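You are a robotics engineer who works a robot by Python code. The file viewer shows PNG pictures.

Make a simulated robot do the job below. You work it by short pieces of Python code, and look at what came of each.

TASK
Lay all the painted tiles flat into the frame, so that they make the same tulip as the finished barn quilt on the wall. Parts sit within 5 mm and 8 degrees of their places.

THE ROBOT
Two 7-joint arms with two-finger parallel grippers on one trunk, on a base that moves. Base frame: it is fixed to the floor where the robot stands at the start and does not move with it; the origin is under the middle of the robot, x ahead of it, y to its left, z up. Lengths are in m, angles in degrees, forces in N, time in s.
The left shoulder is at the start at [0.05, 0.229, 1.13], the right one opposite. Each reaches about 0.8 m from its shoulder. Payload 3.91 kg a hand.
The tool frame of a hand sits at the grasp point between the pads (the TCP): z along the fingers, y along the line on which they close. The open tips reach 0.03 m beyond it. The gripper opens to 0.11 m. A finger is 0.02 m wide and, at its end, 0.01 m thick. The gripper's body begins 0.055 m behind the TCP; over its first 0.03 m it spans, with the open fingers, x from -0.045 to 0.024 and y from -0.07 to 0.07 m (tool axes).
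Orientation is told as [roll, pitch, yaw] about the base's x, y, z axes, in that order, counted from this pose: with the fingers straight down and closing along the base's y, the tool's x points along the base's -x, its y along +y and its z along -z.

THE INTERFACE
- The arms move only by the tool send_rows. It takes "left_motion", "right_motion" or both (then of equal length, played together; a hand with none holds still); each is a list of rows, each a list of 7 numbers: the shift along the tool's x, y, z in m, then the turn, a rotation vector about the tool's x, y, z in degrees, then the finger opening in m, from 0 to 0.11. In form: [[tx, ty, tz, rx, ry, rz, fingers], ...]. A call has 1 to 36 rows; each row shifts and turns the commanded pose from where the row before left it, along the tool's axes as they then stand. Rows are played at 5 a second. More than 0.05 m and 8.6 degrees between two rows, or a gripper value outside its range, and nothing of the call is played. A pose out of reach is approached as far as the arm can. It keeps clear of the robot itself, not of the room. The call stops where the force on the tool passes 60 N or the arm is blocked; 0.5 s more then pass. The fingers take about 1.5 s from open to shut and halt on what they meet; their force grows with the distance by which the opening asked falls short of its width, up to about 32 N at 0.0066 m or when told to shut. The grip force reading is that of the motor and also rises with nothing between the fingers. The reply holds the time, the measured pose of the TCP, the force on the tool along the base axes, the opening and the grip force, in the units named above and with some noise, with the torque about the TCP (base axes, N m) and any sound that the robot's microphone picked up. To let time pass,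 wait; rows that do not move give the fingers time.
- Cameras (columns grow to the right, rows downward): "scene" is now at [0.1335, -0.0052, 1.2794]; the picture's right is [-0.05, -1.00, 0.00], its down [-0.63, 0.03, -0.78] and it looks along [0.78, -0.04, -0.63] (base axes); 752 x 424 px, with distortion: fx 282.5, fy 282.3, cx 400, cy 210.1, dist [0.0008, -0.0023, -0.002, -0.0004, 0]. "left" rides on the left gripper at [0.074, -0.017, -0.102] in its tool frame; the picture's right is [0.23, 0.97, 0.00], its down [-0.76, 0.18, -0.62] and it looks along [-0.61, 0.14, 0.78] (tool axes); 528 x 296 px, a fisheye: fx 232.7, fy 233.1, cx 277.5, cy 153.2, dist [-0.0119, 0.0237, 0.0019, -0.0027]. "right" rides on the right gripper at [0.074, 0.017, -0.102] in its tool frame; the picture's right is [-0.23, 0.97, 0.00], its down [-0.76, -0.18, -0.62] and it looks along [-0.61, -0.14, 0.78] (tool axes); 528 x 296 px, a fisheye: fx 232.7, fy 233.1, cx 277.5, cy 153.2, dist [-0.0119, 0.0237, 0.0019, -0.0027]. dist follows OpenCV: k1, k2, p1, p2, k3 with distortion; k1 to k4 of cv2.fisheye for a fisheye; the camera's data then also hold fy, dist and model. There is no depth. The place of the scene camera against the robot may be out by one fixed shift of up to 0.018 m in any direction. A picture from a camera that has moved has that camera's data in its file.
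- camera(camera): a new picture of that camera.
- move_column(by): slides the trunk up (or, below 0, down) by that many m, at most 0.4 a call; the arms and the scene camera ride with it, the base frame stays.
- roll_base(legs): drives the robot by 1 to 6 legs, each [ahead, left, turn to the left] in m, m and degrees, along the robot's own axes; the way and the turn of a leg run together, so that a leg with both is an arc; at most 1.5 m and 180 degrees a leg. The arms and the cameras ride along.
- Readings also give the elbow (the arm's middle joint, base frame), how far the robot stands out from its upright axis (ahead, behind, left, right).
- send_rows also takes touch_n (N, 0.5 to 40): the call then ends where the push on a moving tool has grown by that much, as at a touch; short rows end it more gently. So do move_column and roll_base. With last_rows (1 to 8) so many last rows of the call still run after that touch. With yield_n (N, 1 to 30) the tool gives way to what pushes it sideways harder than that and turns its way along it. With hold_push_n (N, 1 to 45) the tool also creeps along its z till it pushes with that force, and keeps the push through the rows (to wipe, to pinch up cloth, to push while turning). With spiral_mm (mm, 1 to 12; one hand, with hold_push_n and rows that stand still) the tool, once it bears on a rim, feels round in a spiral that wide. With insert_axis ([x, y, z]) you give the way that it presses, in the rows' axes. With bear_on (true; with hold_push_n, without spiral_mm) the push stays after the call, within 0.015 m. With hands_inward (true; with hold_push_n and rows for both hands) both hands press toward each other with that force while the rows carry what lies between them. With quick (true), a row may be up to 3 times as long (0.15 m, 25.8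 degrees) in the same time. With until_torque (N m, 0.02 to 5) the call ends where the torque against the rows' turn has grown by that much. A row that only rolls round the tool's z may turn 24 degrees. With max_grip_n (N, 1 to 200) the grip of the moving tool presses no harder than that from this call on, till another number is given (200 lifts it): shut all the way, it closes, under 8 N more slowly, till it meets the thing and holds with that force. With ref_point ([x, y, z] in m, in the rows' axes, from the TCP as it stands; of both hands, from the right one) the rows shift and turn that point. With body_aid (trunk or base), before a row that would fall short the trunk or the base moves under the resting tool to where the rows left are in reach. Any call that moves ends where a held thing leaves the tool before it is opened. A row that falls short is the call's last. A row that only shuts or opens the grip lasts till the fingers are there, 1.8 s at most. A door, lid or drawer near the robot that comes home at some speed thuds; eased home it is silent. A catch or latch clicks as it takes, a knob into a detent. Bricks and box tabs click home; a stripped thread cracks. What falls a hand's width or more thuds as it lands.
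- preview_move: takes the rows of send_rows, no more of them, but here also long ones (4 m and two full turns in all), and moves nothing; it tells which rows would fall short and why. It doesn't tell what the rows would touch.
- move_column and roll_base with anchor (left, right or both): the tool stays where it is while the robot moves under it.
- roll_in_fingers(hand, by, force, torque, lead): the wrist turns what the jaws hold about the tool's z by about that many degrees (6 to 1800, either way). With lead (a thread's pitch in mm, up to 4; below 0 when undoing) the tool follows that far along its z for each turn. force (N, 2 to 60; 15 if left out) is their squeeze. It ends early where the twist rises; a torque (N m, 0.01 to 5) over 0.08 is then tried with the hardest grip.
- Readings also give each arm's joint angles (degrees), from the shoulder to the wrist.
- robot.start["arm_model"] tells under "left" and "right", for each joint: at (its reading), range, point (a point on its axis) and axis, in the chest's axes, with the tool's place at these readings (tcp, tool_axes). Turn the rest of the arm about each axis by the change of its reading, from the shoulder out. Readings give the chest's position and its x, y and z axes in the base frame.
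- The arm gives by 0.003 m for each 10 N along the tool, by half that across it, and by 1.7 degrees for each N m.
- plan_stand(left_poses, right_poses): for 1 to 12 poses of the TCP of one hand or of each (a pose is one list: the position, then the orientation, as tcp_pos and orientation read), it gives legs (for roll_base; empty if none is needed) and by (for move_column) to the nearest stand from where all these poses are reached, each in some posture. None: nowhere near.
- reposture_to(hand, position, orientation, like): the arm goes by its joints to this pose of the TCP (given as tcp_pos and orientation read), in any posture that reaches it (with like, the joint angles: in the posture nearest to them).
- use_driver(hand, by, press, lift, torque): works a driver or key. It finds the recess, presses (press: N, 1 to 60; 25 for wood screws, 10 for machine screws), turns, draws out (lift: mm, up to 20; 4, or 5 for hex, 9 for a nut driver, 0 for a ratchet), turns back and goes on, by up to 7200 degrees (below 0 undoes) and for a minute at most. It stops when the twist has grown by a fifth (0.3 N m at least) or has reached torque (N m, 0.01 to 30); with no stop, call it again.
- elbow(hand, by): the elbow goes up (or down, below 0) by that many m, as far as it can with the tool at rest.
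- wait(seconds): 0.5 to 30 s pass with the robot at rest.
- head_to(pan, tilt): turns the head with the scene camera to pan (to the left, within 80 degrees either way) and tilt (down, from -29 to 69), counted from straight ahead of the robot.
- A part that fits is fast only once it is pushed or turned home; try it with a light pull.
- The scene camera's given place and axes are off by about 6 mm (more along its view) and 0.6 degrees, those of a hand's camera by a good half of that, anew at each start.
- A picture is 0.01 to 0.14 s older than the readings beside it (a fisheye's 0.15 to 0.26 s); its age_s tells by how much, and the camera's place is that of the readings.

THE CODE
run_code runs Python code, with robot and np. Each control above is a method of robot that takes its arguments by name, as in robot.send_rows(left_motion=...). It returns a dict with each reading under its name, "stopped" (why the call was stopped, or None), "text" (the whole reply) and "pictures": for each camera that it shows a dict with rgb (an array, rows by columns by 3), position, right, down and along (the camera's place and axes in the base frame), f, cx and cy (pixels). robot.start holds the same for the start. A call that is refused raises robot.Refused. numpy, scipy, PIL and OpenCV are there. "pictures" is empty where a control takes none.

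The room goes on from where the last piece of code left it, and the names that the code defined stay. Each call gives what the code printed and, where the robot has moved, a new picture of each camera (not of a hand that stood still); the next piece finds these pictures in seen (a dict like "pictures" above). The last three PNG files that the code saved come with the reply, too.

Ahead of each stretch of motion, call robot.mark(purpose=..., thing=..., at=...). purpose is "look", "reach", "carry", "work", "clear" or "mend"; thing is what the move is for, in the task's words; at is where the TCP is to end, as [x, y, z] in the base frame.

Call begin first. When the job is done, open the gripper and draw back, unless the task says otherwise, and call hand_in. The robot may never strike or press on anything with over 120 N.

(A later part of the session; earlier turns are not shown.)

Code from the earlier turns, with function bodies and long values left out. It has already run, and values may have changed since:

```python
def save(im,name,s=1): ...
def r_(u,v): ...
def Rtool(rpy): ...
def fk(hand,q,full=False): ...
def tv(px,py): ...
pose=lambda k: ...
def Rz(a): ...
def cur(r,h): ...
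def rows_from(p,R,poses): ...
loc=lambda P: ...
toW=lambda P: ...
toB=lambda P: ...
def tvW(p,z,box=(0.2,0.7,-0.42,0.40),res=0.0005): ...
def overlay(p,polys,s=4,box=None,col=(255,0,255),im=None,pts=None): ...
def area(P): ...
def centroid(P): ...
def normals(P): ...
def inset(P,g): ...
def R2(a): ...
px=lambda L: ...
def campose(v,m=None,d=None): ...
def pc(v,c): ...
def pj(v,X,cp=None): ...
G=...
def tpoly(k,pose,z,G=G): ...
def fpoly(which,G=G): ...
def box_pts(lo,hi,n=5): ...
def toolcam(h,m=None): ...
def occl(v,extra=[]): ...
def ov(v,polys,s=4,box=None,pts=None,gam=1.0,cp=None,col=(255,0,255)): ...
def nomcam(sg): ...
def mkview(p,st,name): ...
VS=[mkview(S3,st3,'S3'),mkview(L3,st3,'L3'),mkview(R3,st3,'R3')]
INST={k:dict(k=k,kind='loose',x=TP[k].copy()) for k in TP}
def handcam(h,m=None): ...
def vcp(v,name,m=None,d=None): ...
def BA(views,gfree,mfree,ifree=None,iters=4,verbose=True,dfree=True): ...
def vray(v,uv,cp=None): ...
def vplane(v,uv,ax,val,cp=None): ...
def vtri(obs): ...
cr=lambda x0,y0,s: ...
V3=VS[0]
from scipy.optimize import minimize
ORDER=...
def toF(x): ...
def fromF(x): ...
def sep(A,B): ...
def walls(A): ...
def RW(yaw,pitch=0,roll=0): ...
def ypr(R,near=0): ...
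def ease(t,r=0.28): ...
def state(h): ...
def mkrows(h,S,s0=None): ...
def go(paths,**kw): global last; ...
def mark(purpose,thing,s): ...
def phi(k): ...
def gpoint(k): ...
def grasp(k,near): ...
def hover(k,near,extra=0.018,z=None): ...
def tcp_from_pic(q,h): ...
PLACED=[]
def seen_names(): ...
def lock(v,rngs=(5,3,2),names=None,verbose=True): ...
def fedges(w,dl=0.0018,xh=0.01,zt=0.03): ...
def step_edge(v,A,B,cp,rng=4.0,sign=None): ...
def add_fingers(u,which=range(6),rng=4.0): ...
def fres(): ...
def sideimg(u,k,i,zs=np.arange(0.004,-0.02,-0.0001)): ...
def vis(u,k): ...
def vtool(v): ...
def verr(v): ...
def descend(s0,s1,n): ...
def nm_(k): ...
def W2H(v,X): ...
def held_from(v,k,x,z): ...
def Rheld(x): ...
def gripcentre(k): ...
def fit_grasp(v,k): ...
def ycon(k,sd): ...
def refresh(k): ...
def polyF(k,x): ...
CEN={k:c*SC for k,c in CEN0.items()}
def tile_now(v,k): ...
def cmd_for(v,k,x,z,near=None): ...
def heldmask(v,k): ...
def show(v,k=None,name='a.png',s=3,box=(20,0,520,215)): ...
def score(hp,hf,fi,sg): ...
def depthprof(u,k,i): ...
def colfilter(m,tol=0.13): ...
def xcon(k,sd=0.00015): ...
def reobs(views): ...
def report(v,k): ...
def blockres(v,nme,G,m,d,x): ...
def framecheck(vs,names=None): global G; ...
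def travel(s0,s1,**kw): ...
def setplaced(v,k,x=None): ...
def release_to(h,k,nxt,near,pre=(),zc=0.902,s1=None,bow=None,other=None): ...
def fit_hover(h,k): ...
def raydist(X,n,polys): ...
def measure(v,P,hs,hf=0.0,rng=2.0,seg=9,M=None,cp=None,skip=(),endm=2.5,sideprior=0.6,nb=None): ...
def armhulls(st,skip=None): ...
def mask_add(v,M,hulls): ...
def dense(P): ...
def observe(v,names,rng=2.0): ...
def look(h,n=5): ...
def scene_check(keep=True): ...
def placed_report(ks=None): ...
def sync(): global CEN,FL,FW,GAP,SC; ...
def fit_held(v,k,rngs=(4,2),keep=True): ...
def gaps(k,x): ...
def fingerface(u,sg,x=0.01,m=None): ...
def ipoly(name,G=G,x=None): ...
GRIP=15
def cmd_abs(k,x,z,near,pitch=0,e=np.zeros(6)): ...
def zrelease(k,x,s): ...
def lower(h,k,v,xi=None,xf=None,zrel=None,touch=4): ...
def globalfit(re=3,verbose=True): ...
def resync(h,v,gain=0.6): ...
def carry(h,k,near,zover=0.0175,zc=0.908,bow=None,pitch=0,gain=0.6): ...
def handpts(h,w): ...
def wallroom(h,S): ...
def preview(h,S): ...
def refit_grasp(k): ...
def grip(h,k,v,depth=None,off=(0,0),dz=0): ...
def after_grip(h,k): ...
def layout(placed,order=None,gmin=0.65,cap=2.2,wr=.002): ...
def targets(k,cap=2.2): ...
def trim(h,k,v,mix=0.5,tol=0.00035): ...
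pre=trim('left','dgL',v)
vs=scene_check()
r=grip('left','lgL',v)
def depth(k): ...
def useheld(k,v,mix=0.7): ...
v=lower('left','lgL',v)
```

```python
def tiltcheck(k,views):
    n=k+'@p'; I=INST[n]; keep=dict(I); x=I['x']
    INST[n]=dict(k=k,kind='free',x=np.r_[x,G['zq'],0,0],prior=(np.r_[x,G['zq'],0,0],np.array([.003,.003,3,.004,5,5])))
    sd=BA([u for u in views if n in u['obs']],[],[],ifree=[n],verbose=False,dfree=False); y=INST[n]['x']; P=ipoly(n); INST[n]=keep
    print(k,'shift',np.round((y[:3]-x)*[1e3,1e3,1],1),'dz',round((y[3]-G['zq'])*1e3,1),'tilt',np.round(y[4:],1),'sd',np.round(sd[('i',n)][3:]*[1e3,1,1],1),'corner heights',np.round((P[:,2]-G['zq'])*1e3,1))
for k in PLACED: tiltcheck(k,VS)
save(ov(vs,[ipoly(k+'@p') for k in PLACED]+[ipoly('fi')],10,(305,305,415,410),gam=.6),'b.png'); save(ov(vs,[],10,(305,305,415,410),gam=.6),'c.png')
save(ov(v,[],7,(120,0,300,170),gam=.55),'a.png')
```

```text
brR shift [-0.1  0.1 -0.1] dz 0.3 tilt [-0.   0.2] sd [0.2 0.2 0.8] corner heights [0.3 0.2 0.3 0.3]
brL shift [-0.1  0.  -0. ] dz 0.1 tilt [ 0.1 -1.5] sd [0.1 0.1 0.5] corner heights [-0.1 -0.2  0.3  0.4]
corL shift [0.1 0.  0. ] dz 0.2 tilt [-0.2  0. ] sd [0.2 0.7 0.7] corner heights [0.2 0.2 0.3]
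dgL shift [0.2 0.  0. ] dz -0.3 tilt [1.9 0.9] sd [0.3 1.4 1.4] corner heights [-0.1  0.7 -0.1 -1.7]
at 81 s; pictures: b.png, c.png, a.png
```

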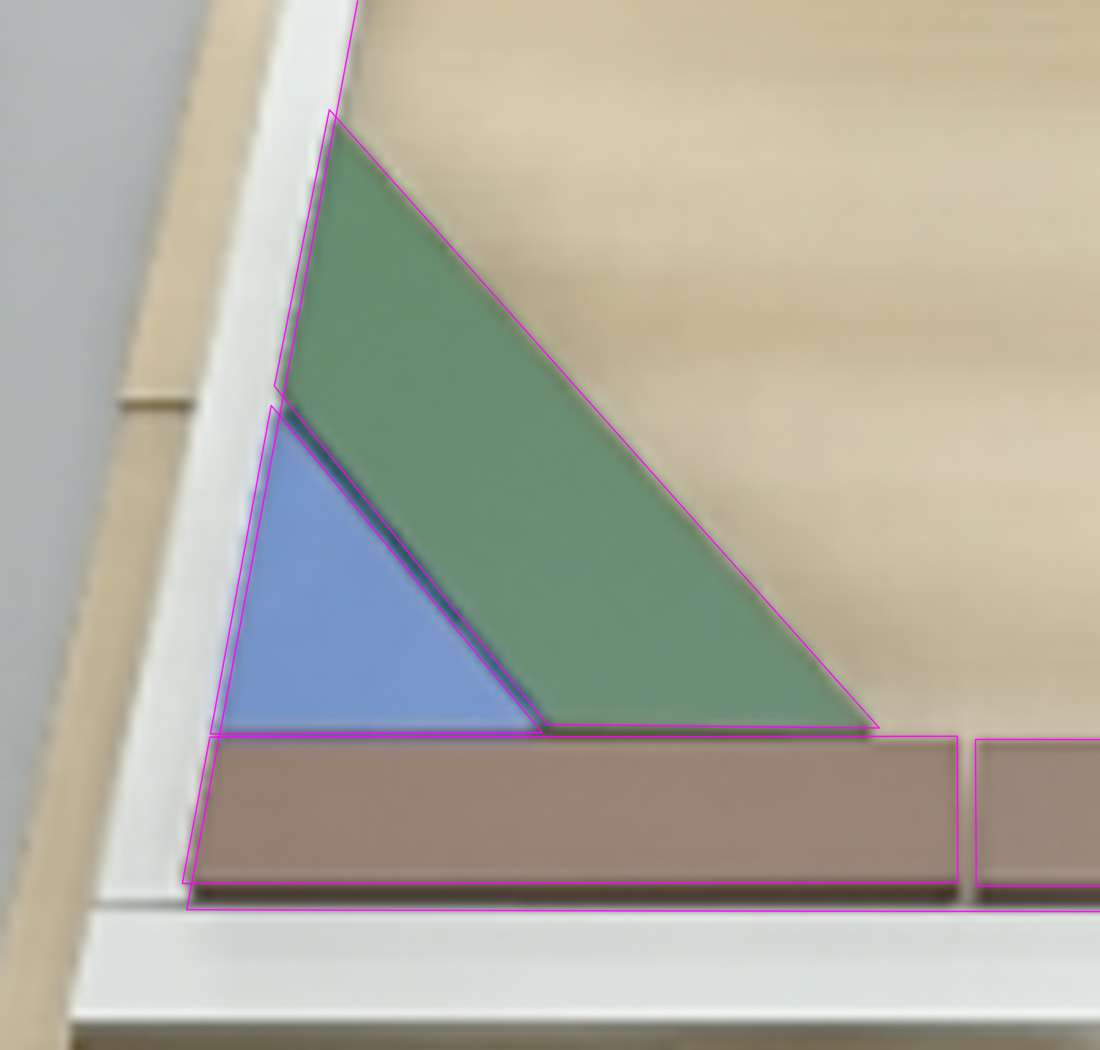

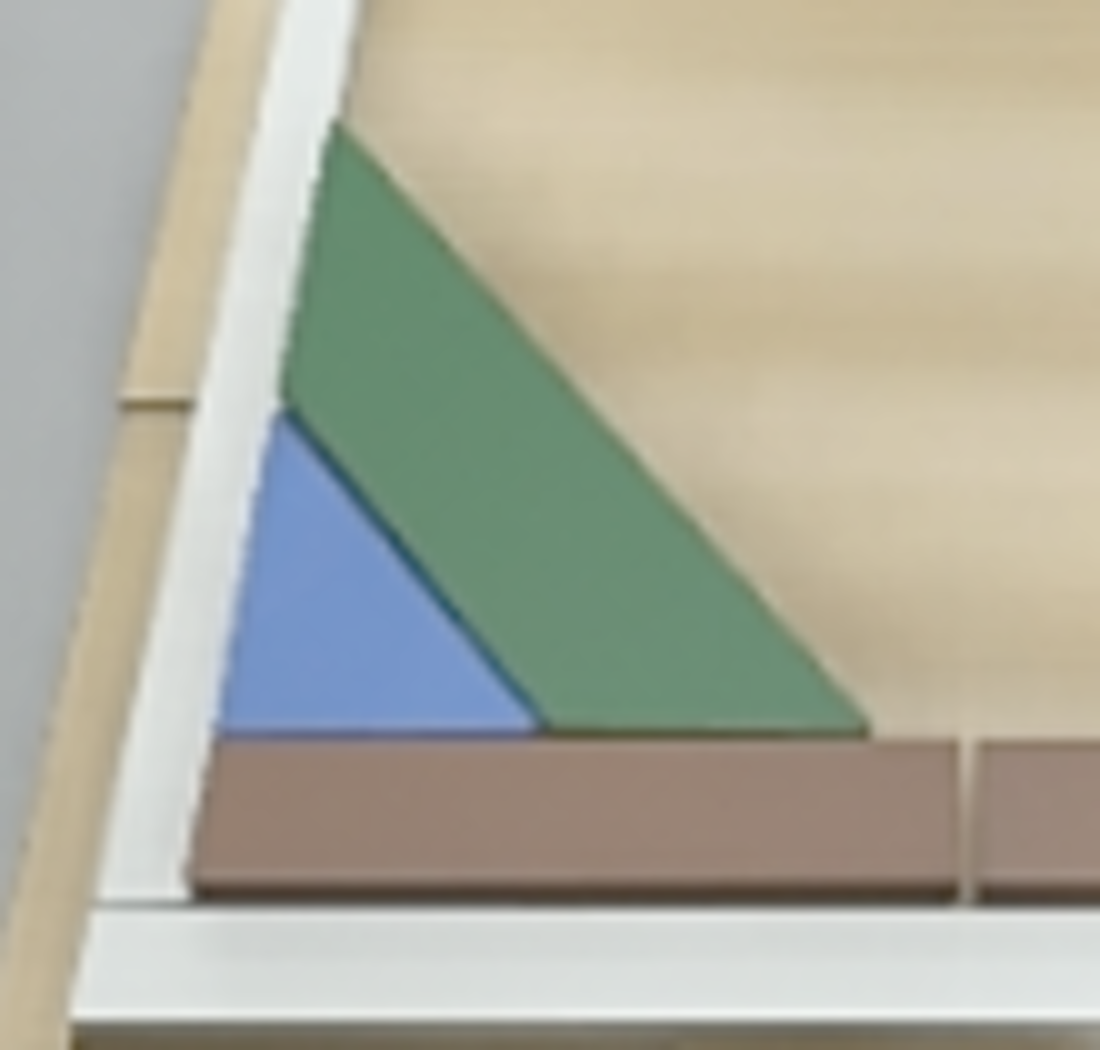

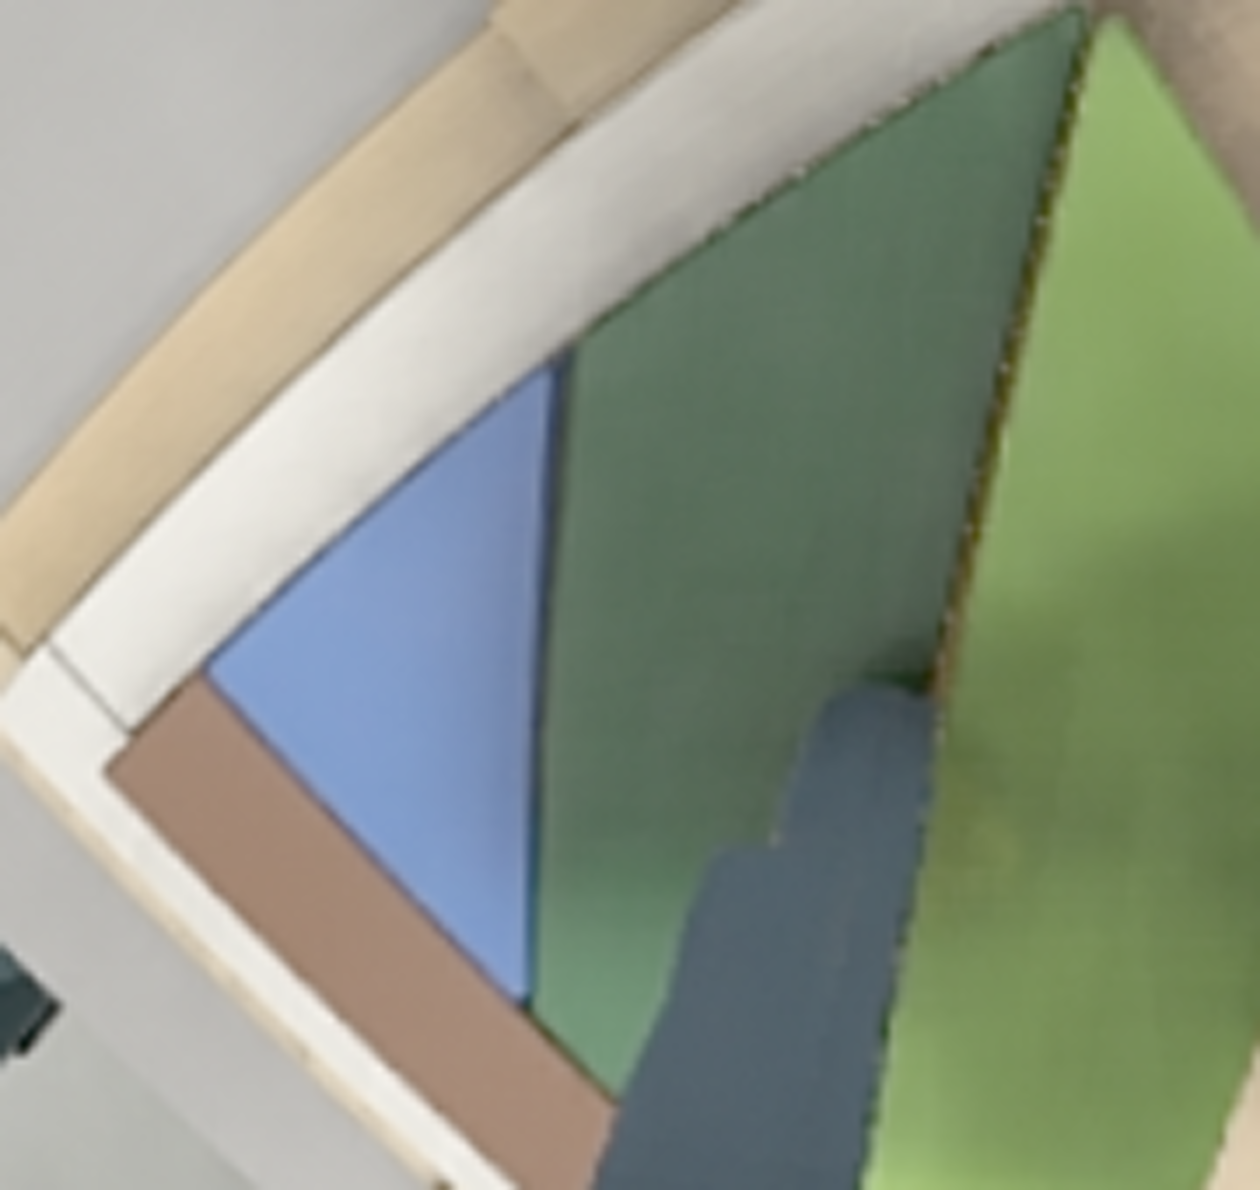

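```python
def wallroom(h,S):
    m=9
    for s in S:
        P=handpts(h,max(s[6],0.05))@RW(*s[3:6]).T+s[:3]; q=(P[:,1]>-.125)&(P[:,1]<.138)&(P[:,2]>.883); qt=(P[:,1]>-.11)&(P[:,1]<.124)&(P[:,2]>.897)
        m=min(m,(np.where(qt,.672,np.where(q,.680,.693))-P[:,0]).min())
    return m
resync('left',v,0.5)
pre=trim('left','lgL',v)
r=release_to('left','lgL','skyL',293,pre=pre)
v=fit_hover('left','skyL'); show(v); vs=scene_check()
```

```text
target lgL [-0.28  0.35  0.72 -0.66  2.2 ] tight later {'stem': 1.3, 'rectR': 1.3, 'rectL': 1.3, 'midR': 1.5, 'midL': 1.5, 'petR': 1.9, 'petL': 1.6}
trim [-0.16  0.25 -0.32  0.09]
room to the wall mm 7.7
17 every row is in reach
left n 1 cmd [  0.354    0.0536   0.8757 225.1121  -0.1337  -0.0951   0.0522] 
   err mm [-0.1  1.1 -0. ] deg [-0.11 -0.07 -0.2 ] F [-0.7 -0.1 -0.4] w 0.0519 grip 0.2 
   q [86.7, 26.8, -100.0, 115.9, -97.4, 80.9, 135.0] elbow [0.34 0.35 1.11] chest z 1.1346
stopped: None ["left joints allow a turn about the tool's z of: [300.0, -40.0]"]
left n 17 cmd [  0.6234   0.2187   0.885  293.8998   0.       0.       0.0522] 
   err mm [-0.2  0.2  0.7] deg [ 0.2  0.  -0.1] F [-0.9  0.3 -0.1] w 0.0519 grip 0.1 
   q [86.4, 22.1, -95.2, 46.8, -87.9, 83.0, 139.0] elbow [0.34 0.33 1.11] chest z 1.1324
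stopped: None ["left joints allow a turn about the tool's z of: [310.0, -30.0]"]
{'Lv34': (50, 0.15)}
{}
Lv34 d [ 0.4 -0.8  1.3] [0.04 0.23 0.04] {'skyL': 17, 'petR': 17, 'rectL': 5, 'lgR': 2, 'fi': 5, 'fo': 4}
tile update [ 0.08 -0.11 -0.32] pose err [-0.56 -0.06  0.49  0.3   0.15 -0.29]
scene residuals px {'brR@p': (18, 0.08), 'brL@p': (17, 0.2), 'corL@p': (10, 0.07), 'dgL@p': (17, 0.22), 'lgL@p': (17, 0.16)}
at 85 s; pictures: scene, left, a.png
```

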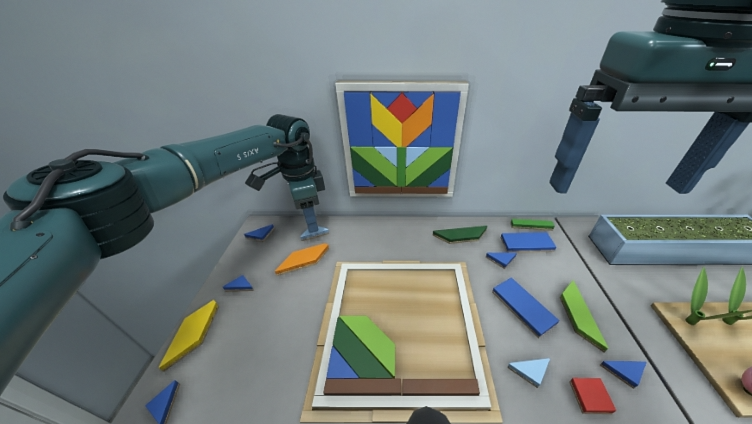

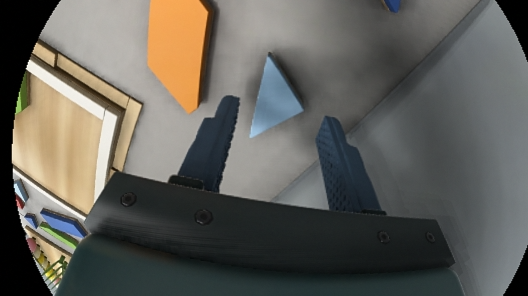

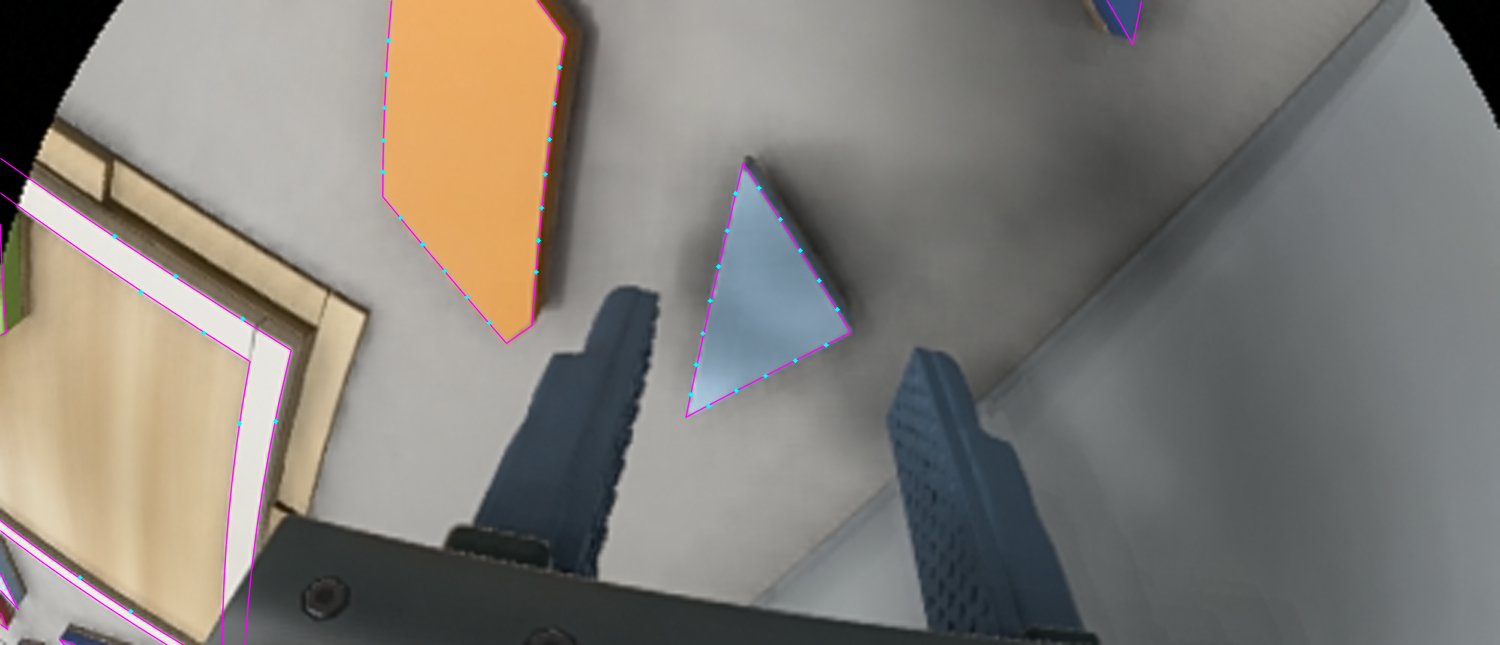

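```python
globalfit(verbose=False); placed_report(PLACED[-2:])
def pick_carry(h,k,v,near,**kw):
    r=grip(h,k,v)
    assert 0.0055<depth(k)<0.009 and abs(r[h+'_width']-gpoint(k)[1])<0.003
    kw.setdefault('zover',0.018)
    return carry(h,k,near,**kw)
v=pick_carry('left','skyL',v,225)
```

```text
fit 4.9s
   dgL off mm [0.18 1.25] deg -0.44
   lgL off mm [-0.26 -0.1 ] deg 0.05
step [  0.9  -0.3 -27.7] -0.59 width 0.0342 wall 6.8
left n 7 cmd [  0.6244   0.2185   0.8573 293.3087   0.       0.       0.    ] 
   err mm [-0.   0.2  1. ] deg [ 0.39  0.   -0.1 ] F [-0.2 -0.2 -0.3] w 0.0336 grip 15.3 
   q [83.7, 20.8, -95.6, 44.4, -88.5, 80.5, 137.4] elbow [0.34 0.32 1.1 ] chest z 1.1324
stopped: None ["left joints allow a turn about the tool's z of: [310.0, -30.0]"]
{'Lv36': (36, 0.14)}
{}
Lv36 d [ 0.   0.2 -0.4] [ 0.09  0.15 -0.13] {'midL': 2, 'petR': 25, 'rectL': 3, 'fi': 3, 'fo': 2, 'lgR': 1}
shift by grip [-0.26  0.81  0.27] edges [1 4 5] rms 0.1
grip centre mm [ -0.55  -0.2  -22.69] angle 0.28 tilt [ 0.22 -0.17] pose err [-0.48  0.43  0.2   0.27  0.17 -0.22]
grip centre [ -0.22  -0.2  -22.85] depth 7.15 sd z 0.13 shift [-0.08  0.46  0.09] pose err [-0.48  0.39  0.37  0.32  0.06 -0.09]
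target skyL [-0.41  0.17  0.69 -0.92  2.2 ] tight later {'stem': 1.2, 'rectR': 1.2, 'rectL': 1.3, 'midR': 1.5, 'midL': 1.5, 'petL': 1.6, 'red': 1.9}
room to the wall mm 6.9
17 every row is in reach
left n 17 cmd [  0.3801   0.0286   0.8846 225.2891   0.       0.       0.    ] 
   err mm [-1.1  0.8 -1.3] deg [-0.19  0.    0.3 ] F [ 0.2  0.3 -0.5] w 0.034 grip 15.3 
   q [88.0, 22.0, -98.5, 108.8, -95.0, 81.6, 132.6] elbow [0.34 0.33 1.12] chest z 1.1323
stopped: None ["left joints allow a turn about the tool's z of: [300.0, -40.0]"]
{'Lv37': (114, 0.14)}
{}
Lv37 d [0.4 0.2 0. ] [-0.04  0.13  0.02] {'dgR': 5, 'stem': 4, 'rectR': 8, 'midR': 5, 'brL@p': 15, 'corL@p': 14, 'dgL@p': 20, 'lgL@p': 11, 'fi': 12, 'fo': 20}
in hand change [-0.23  0.2   0.36  0.08  0.05 -0.02] edges [1 4 5] rms 0.17
neighbours moved by {'dgL@p': [-0.2, -0.1, 0.1]}
tile off nominal mm [-0.21  0.04] deg -0.08 over seat 17.6 tilt [-0.12  0.37] pose err [-0.96  1.05 -0.36 -0.08 -0.12  0.25]
gaps mm {'lgL': 1.0}
at 92 s; pictures: scene, left, g.png, a.png
```

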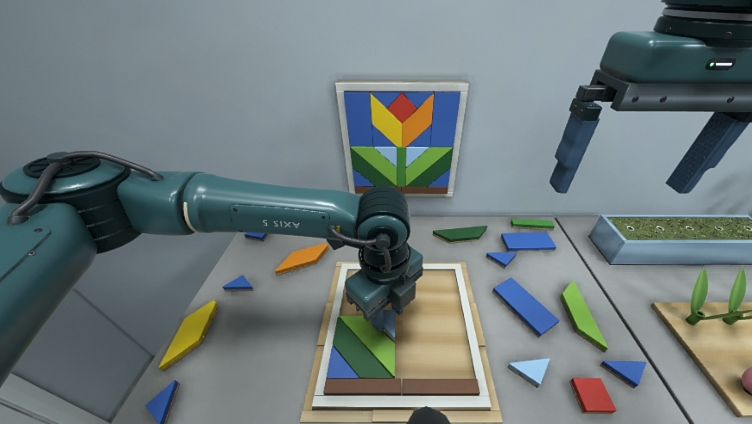

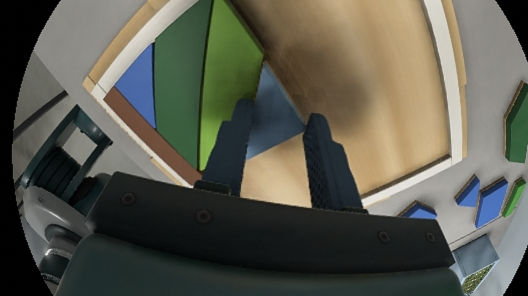

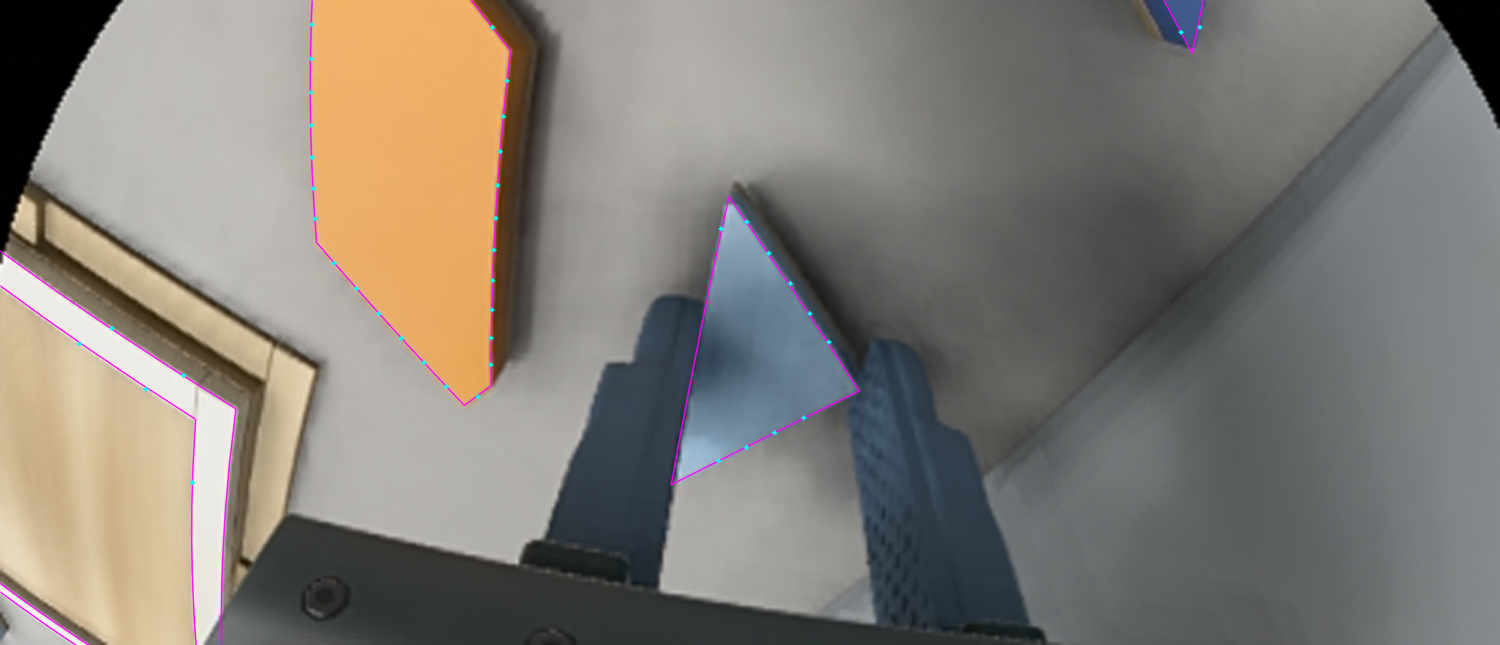

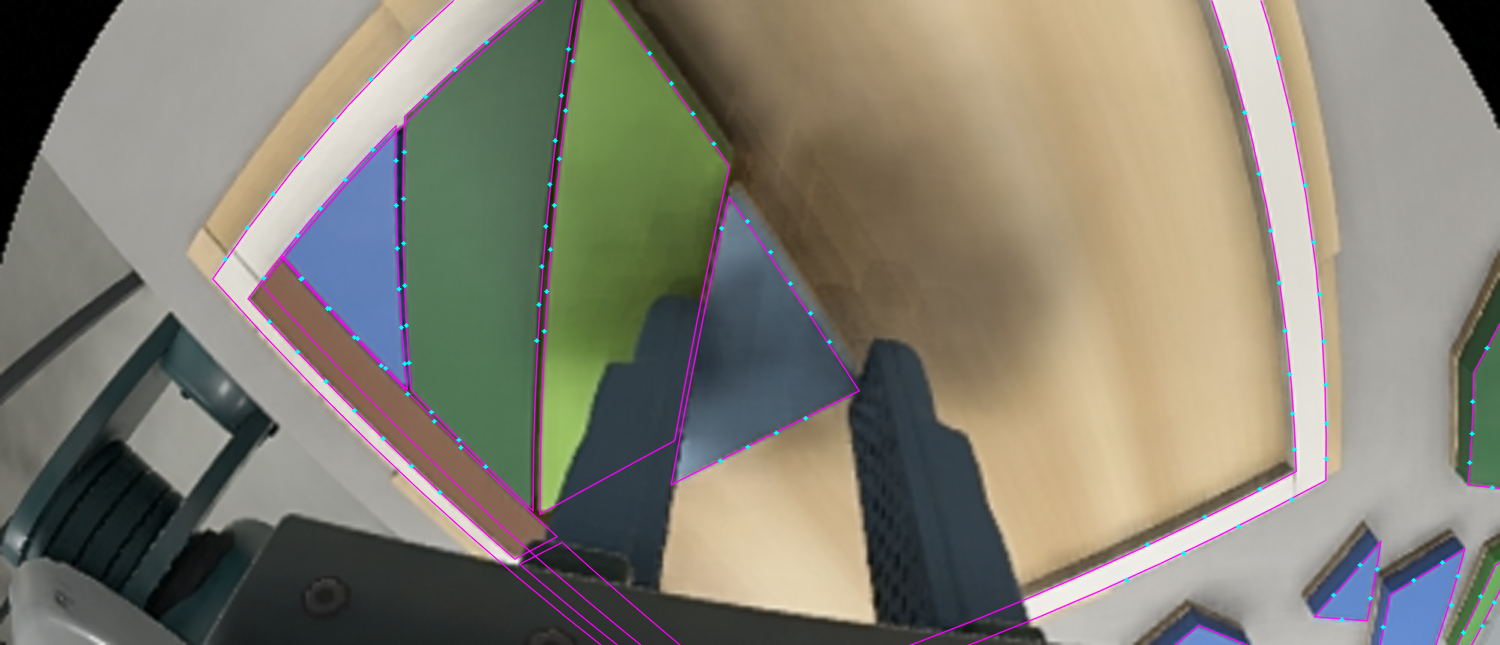

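```python
ORDER=['brR','brL','corL','dgL','lgL','skyL','stem','corR','dgR','lgR','skyR','rectR','rectL','midR','midL','petR','petL','topL','topR','red']
def mingap(k,f,polys):
    A=polyF(k,f); return min([g for g,_ in walls(A)]+[sep(P,A)[0] for P in polys])
def targets(k,cap=2.2):
    L=layout({j:toF(INST[j+'@p']['x']) for j in PLACED},cap=cap); x=L[k].copy(); A=polyF(k,np.r_[CEN[k],0])
    polys=[P for P in (polyF(j,toF(INST[j+'@p']['x'])) for j in PLACED) if sep(P,A)[0]<0.008]
    def cost(e): return -min(mingap(k,np.r_[CEN[k]+e/1e3,0],polys)*1e3,cap)+0.04*np.linalg.norm(e-x[:2])**2
    best=min([minimize(cost,e0,method='Nelder-Mead',options=dict(xatol=.03,fatol=.003,initial_simplex=e0+np.array([[0,0],[1,.2],[.2,-1]]))) for e0 in(x[2:4],x[:2])],key=lambda r:r.fun)
    x[2:4]=best.x; x[4]=mingap(k,np.r_[CEN[k]+best.x/1e3,0],polys)*1e3
    print('target',k,np.round(x,2),'tight later',{j:round(float(y[4]),1) for j,y in L.items() if j!=k and y[4]<1.9})
    return fromF(np.r_[CEN[k]+x[2:4]/1e3,0]),fromF(np.r_[CEN[k]+x[:2]/1e3,0])
useheld('skyL',v,0.4)
v=lower('left','skyL',v)
```

```text
target skyL [-0.51  0.27  0.58 -0.82  2.2 ] tight later {'dgR': 1.7, 'lgR': 1.7, 'rectR': 1.8, 'rectL': 1.4, 'midR': 1.7, 'midL': 1.4, 'petL': 1.6}
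release height 8.0 correction [ 0.68 -0.87 -0.4  -0.06]
left n 11 cmd [  0.3796   0.0288   0.875  225.225    0.       0.       0.    ] 
   err mm [-1.5  1.4  0.3] deg [-0.02 -0.1   0.3 ] F [-0.3 -0.4  0. ] w 0.034 grip 15.2 
   q [87.1, 21.9, -99.2, 108.6, -96.1, 80.9, 132.7] elbow [0.34 0.33 1.11] chest z 1.1323
stopped: None ["left joints allow a turn about the tool's z of: [300.0, -40.0]"]
{'Lv38': (113, 0.13)}
{}
Lv38 d [ 0.7  0.2 -0.1] [-0.04  0.1   0.05] {'dgR': 4, 'stem': 3, 'rectR': 8, 'midR': 5, 'brL@p': 14, 'corL@p': 15, 'dgL@p': 21, 'lgL@p': 12, 'fi': 12, 'fo': 19}
in hand change [-0.28  0.2   0.4   0.07  0.02 -0.04] edges [2 4 5] rms 0.14
neighbours moved by {}
tile off nominal mm [-0.68  0.22] deg 0.12 over seat 8.3 tilt [-0.16  0.37] pose err [-1.13  1.   -0.13  0.04 -0.08  0.26]
gaps mm {'lgL': 0.5}
at 94 s; pictures: scene, left, a.png
```

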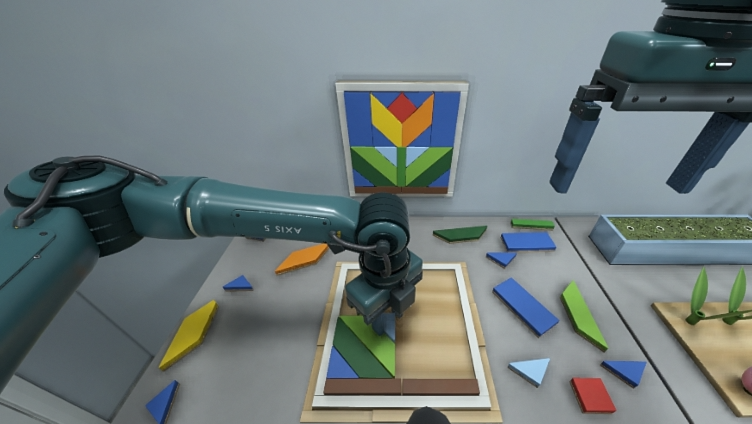

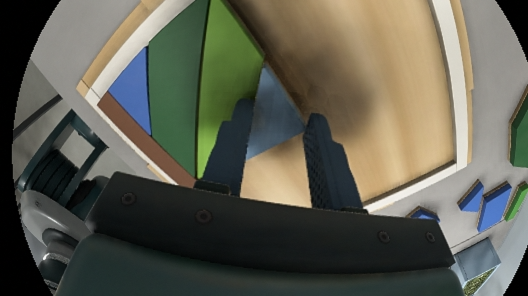

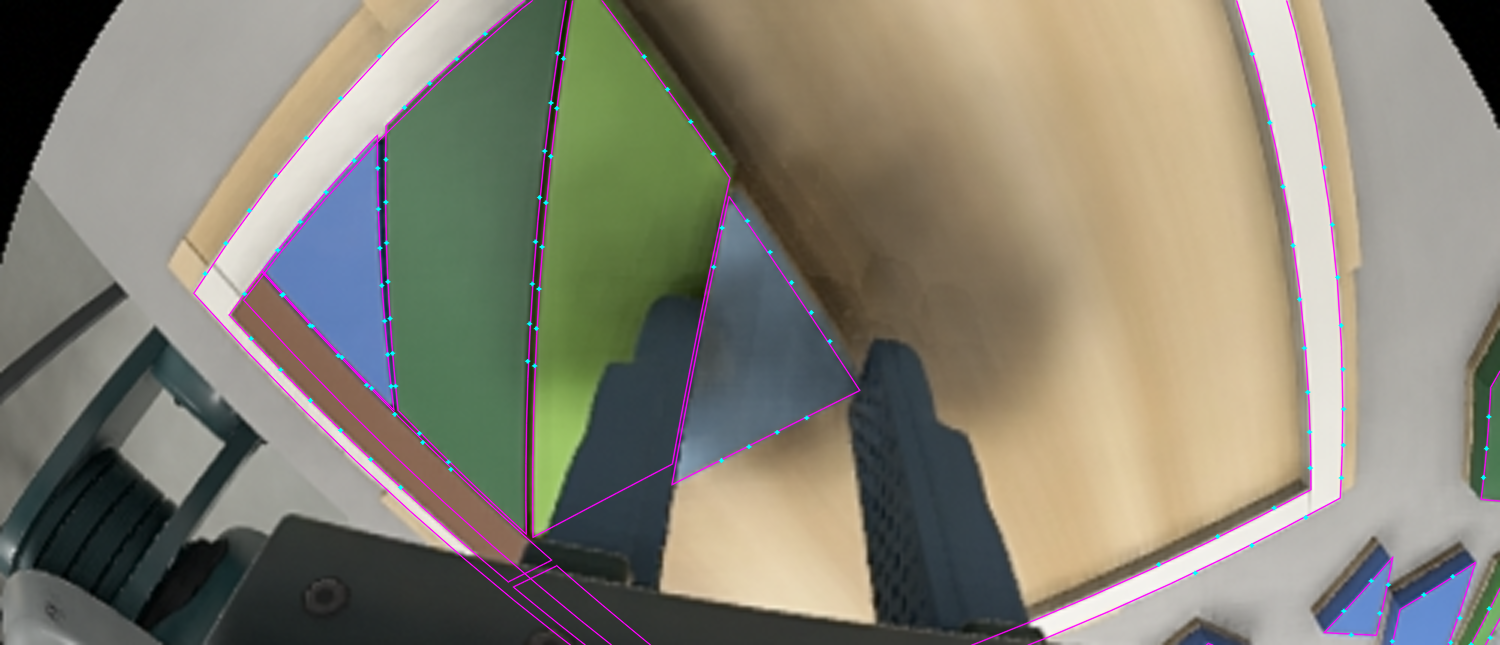

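```python
print('planter',vplane(V3,[(611,263)],2,0.82),vplane(V3,[(590,237),(603,214)],2,0.865))
def stem_pose(up=0.0,pitch=-7,dep=0.0066,e=np.zeros(6)):
    p,y,w=grasp('stem',0); R=RW(y,pitch); tip=np.r_[p-[0.001,0],G['zt']-dep]
    return np.r_[tip-R[:,2]*(0.03+up)-e[:3],y-e[3],pitch,0,0.11]
sR=stem_pose(0.026); SR=travel(state('right'),sR,lift=False,vmax=0.03); print(sR,len(SR),wallroom('right',[stem_pose()])); t=preview('right',SR); print(t); assert t=='every row is in reach'
resync('left',v,0.6); pre=trim('left','skyL',v,mix=0.0)
SL=release_to('left','skyL','midL',303,pre=pre,other=True)
mark('reach',nm_('stem'),stem_pose()); r=go({'left':SL,'right':SR})
v=fit_hover('right','stem'); show(v); vs=scene_check()
```

```text
planter [[ 0.5315 -0.4475  0.82  ]] [[ 0.5654 -0.4004  0.865 ]
 [ 0.6447 -0.4725  0.865 ]]
[ 0.6443 -0.3199  0.8838 -4.4307 -7.      0.      0.11  ] 23 0.007854180525880827
room to the wall mm 11.0
every row is in reach
target skyL [-0.54  0.28  0.55 -0.82  2.2 ] tight later {'dgR': 1.7, 'lgR': 1.7, 'rectR': 1.9, 'rectL': 1.3, 'midR': 1.7, 'midL': 1.3, 'petL': 1.6}
trim [ 0.13  0.05 -0.23 -0.12]
room to the wall mm 25.0
20 every row is in reach
left n 1 cmd [  0.379    0.0294   0.8749 225.2504  -0.0492   0.1578   0.0522] 
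   err mm [-0.7  0.5  0.4] deg [ 0.05  0.45 -0.16] F [0.8 0.  0.5] w 0.0527 grip 0.0 
   q [87.2, 21.5, -99.3, 108.3, -96.0, 81.3, 132.8] elbow [0.35 0.32 1.11] chest z 1.1323
stopped: None ["left joints allow a turn about the tool's z of: [300.0, -40.0]"]
left n 23 cmd [  0.6072   0.3397   0.885  303.1528   0.       0.       0.0522] 
   err mm [-0.3  0.7  2.1] deg [-0.05  0.    0.4 ] F [-0.7 -0.5 -0.4] w 0.0527 grip 0.0 
   q [87.5, 36.0, -97.1, 50.6, -86.4, 81.9, 137.6] elbow [0.31 0.4  1.12] chest z 1.1304
right n 23 cmd [ 0.6443 -0.3199  0.8838 -4.4307 -7.      0.      0.11  ] 
   err mm [-0.8 -1.4  2.5] deg [ 0.03  0.3  -0.3 ] F [-0.1  0.  -0.1] w 0.1101 grip 0.0 
   q [86.5, 30.1, -96.1, 43.6, -88.7, 76.0, -161.8] elbow [ 0.33 -0.37  1.11] chest z 1.1304
stopped: None ["left joints allow a turn about the tool's z of: [310.0, -30.0]", "right joints allow a turn about the tool's z of: [330.0, -10.0]"]
{'Rv39': (53, 0.21)}
{}
Rv39 d [ 1.2  0.2 -1.7] [ 0.14 -0.04  0.2 ] {'dgR': 10, 'stem': 22, 'rectR': 21}
tile update [-0.1   0.02  0.52] pose err [ 0.7  -0.1   0.63  0.2   0.25 -0.12]
scene residuals px {'brR@p': (18, 0.08), 'brL@p': (17, 0.09), 'corL@p': (10, 0.07), 'dgL@p': (17, 0.19), 'lgL@p': (17, 0.16), 'skyL@p': (8, 0.32)}
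at 100 s; pictures: scene, right, left, a.png
```

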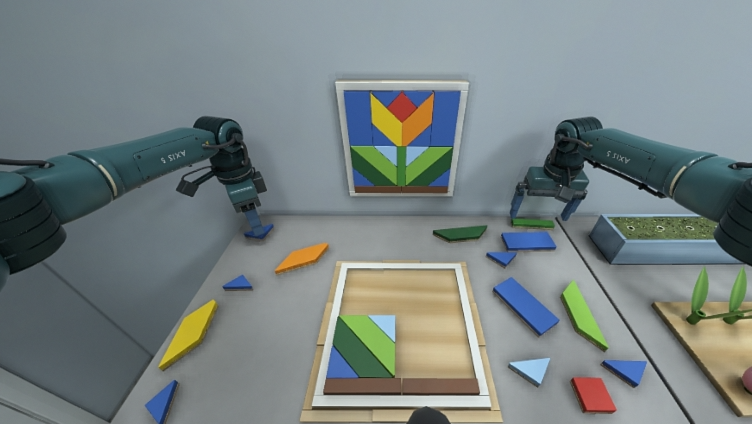

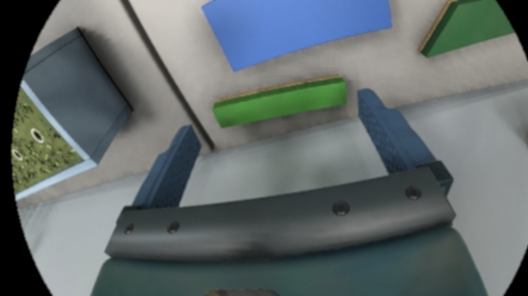

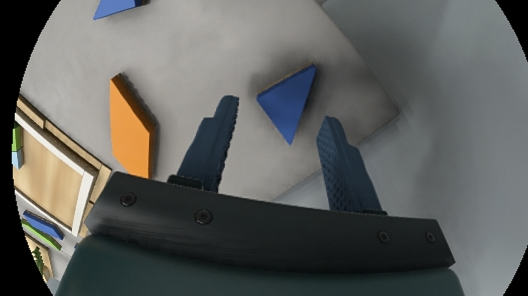

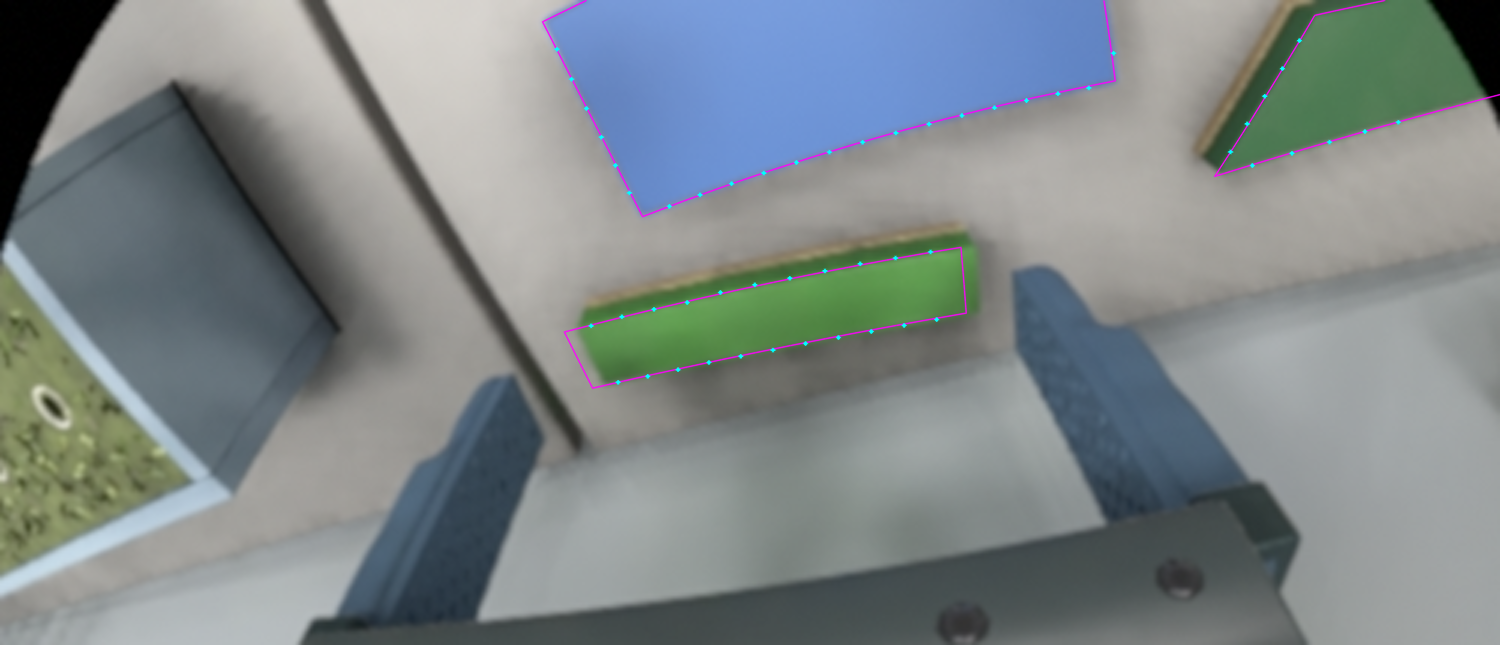

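```python
INST['stem']['x'][1]+=0.0038
for rng in(4,2):
    observe(v,v['names'],rng); BA([v],[],[],ifree=['stem'],verbose=False)
print(INST['stem']['x'],np.bincount(v['obs']['stem'][:,0].astype(int)))
vl=look('left'); lock(vl,(4,2)); VS.append(vl)
globalfit(); placed_report(PLACED[-2:]); print(INST['stem']['x'],np.round(verr(v)*[1e3,1e3,1e3,1,1,1],2)); show(v)
```

```text
[ 0.6522 -0.3173 86.0905] [ 1 11  1 12]
{'Lv41': (46, 0.19)}
{}
Lv41 d [ 0.6 -0.7 -0.1] [ 0.07  0.16 -0.08] {'midL': 18, 'topL': 5, 'petR': 14, 'rectL': 2, 'fi': 3, 'fo': 3, 'lgR': 1}
{'Lv34': (50, 0.17), 'Sv35': (161, 0.09), 'Lv36': (45, 0.15), 'Lv37': (114, 0.11), 'Lv38': (113, 0.12), 'Rv39': (56, 0.11), 'Sv40': (253, 0.1), 'Lv41': (46, 0.18)}
{'zt': (0.8349, 0.0005), 'g': (0.0005, 0.0), 'sc': (0.9978, 0.0011), 'fx': (0.387, 0.0001), 'fy': (0.0073, 0.0001), 'fa': (0.2931, 0.0368), 'fl': (0.2314, 0.0002), 'fw': (0.2211, 0.0002), 'rw': (0.0131, 0.0001), 'zr': (0.8359, 0.0005), 'bs': (0.0538, 0.0177), 'bl': (0.0805, 0.0225), 'br': (0.1466, 0.0408), 'dl': (0.0013, 0.0001), 'xh': (0.0097, 0.0001), 'ztip': (0.0298, 0.0004), 'fbs': (0.1634, 0.0329), 'fbl': (0.2778, 0.03), 'fbr': (0.1545, 0.1001), 'zq': (0.8437, 0.0005)}
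left [-1.031  -0.9788  5.0645] [-0.1213 -0.0334 -0.1482] sd [0.1 0.3 0.4]
right [2.8982 0.0477 0.2506] [-0.0854  0.0706 -0.1874] sd [0.3 0.4 0.5]
scene [-10.1773   0.7091 -14.9083] [ 0.5082 -0.0367 -0.4042] sd [0.4 0.6 0.5]
fit 7.4s
   lgL off mm [-0.29  0.03] deg -0.0
   skyL off mm [0.02 0.28] deg 0.21
[ 0.6518 -0.3175 85.9371] [ 0.05 -0.31  1.15  0.03  0.28 -0.25]
at 100 s; pictures: a.png
```

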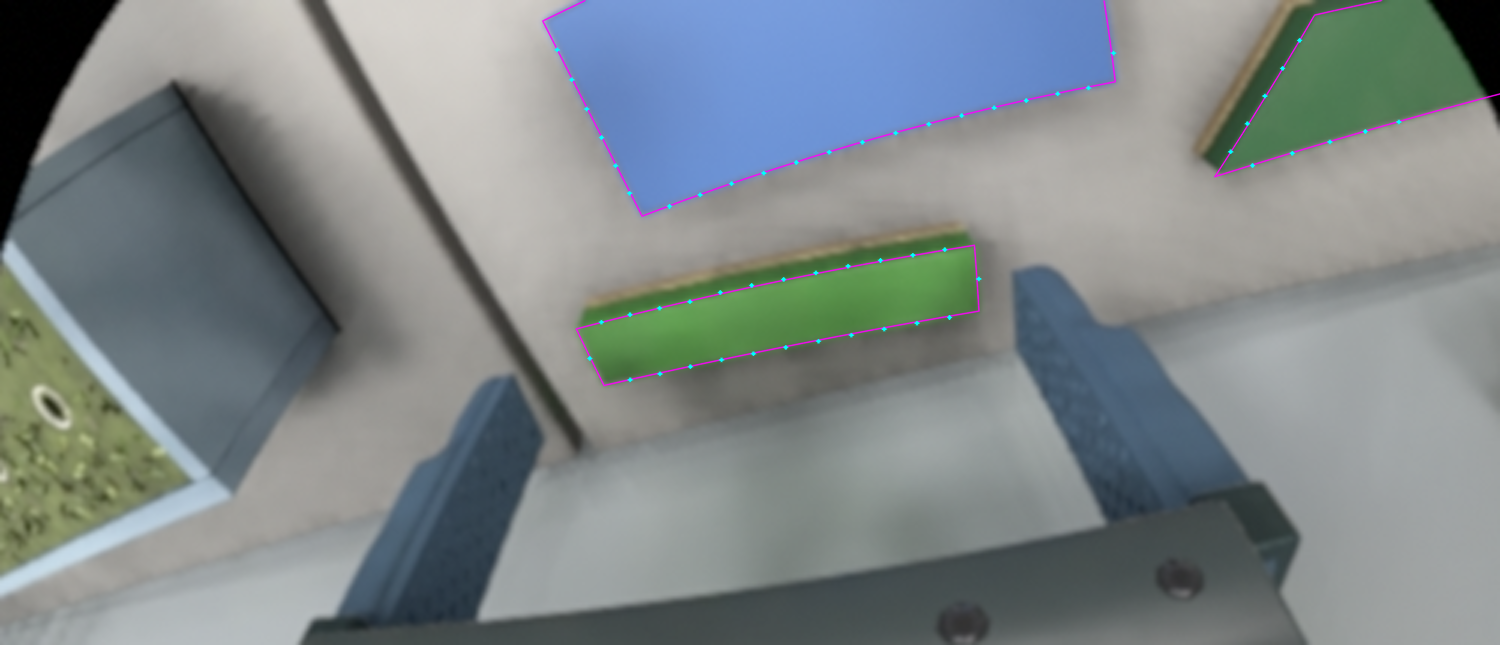

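```python
resync('right',v,0.8); e=verr(v); s0=state('right'); s1=stem_pose(0,dep=0.0069,e=e); print(np.round((s1-s0)*[1e3,1e3,1e3,1,1,1,1],2),wallroom('right',[s1]))
S=descend(s0,s1,6)
for s in S: s[0]=s1[0]-(s[2]-s1[2])/(s0[2]-s1[2])*(s1[0]-s0[0])
c=s1.copy(); c[6]=0; mark('reach',nm_('stem'),s1)
r=go({'right':S+[c,c]},max_grip_n=GRIP); after_grip('right','stem'); print(INST['stem@h']['x'])
```

```text
[  2.82   2.99 -27.19   0.34  -0.22   0.2    0.  ] 0.008274753196513607
right n 8 cmd [ 0.6471 -0.3172  0.8576 -4.0687 -7.      0.      0.    ] 
   err mm [ 0.6  0.  -0.8] deg [-0.03 -0.3   0.4 ] F [-0.4 -0.1  0.8] w 0.0988 grip 15.5 
   q [83.5, 28.3, -95.8, 40.4, -88.7, 72.7, -163.4] elbow [ 0.33 -0.36  1.1 ] chest z 1.1304
stopped: None ["right joints allow a turn about the tool's z of: [330.0, 0.0]"]
{'Rv42': (37, 0.05)}
{}
Rv42 d [ 0.5 -0.4 -0.7] [ 0.17 -0.05  0.11] {'dgR': 10, 'rectR': 27}
shift by grip [-0.12 -0.02 -0.3 ] edges [ 0 11  0 12] rms 0.16
grip centre mm [  1.    -0.08 -21.25] angle -0.35 tilt [-0.6   7.35] pose err [ 0.82 -0.22 -1.7   0.02 -0.35  0.6 ]
grip centre [  1.11   0.   -21.37] depth 8.63 sd z 0.12 shift [-0.08  0.04 -0.28] pose err [ 0.77 -0.18 -1.59 -0.06 -0.29  0.46]
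[ 0.0011  0.     89.7592 -0.0214 -0.4542  7.2942]
at 103 s; pictures: scene, right, g.png
```

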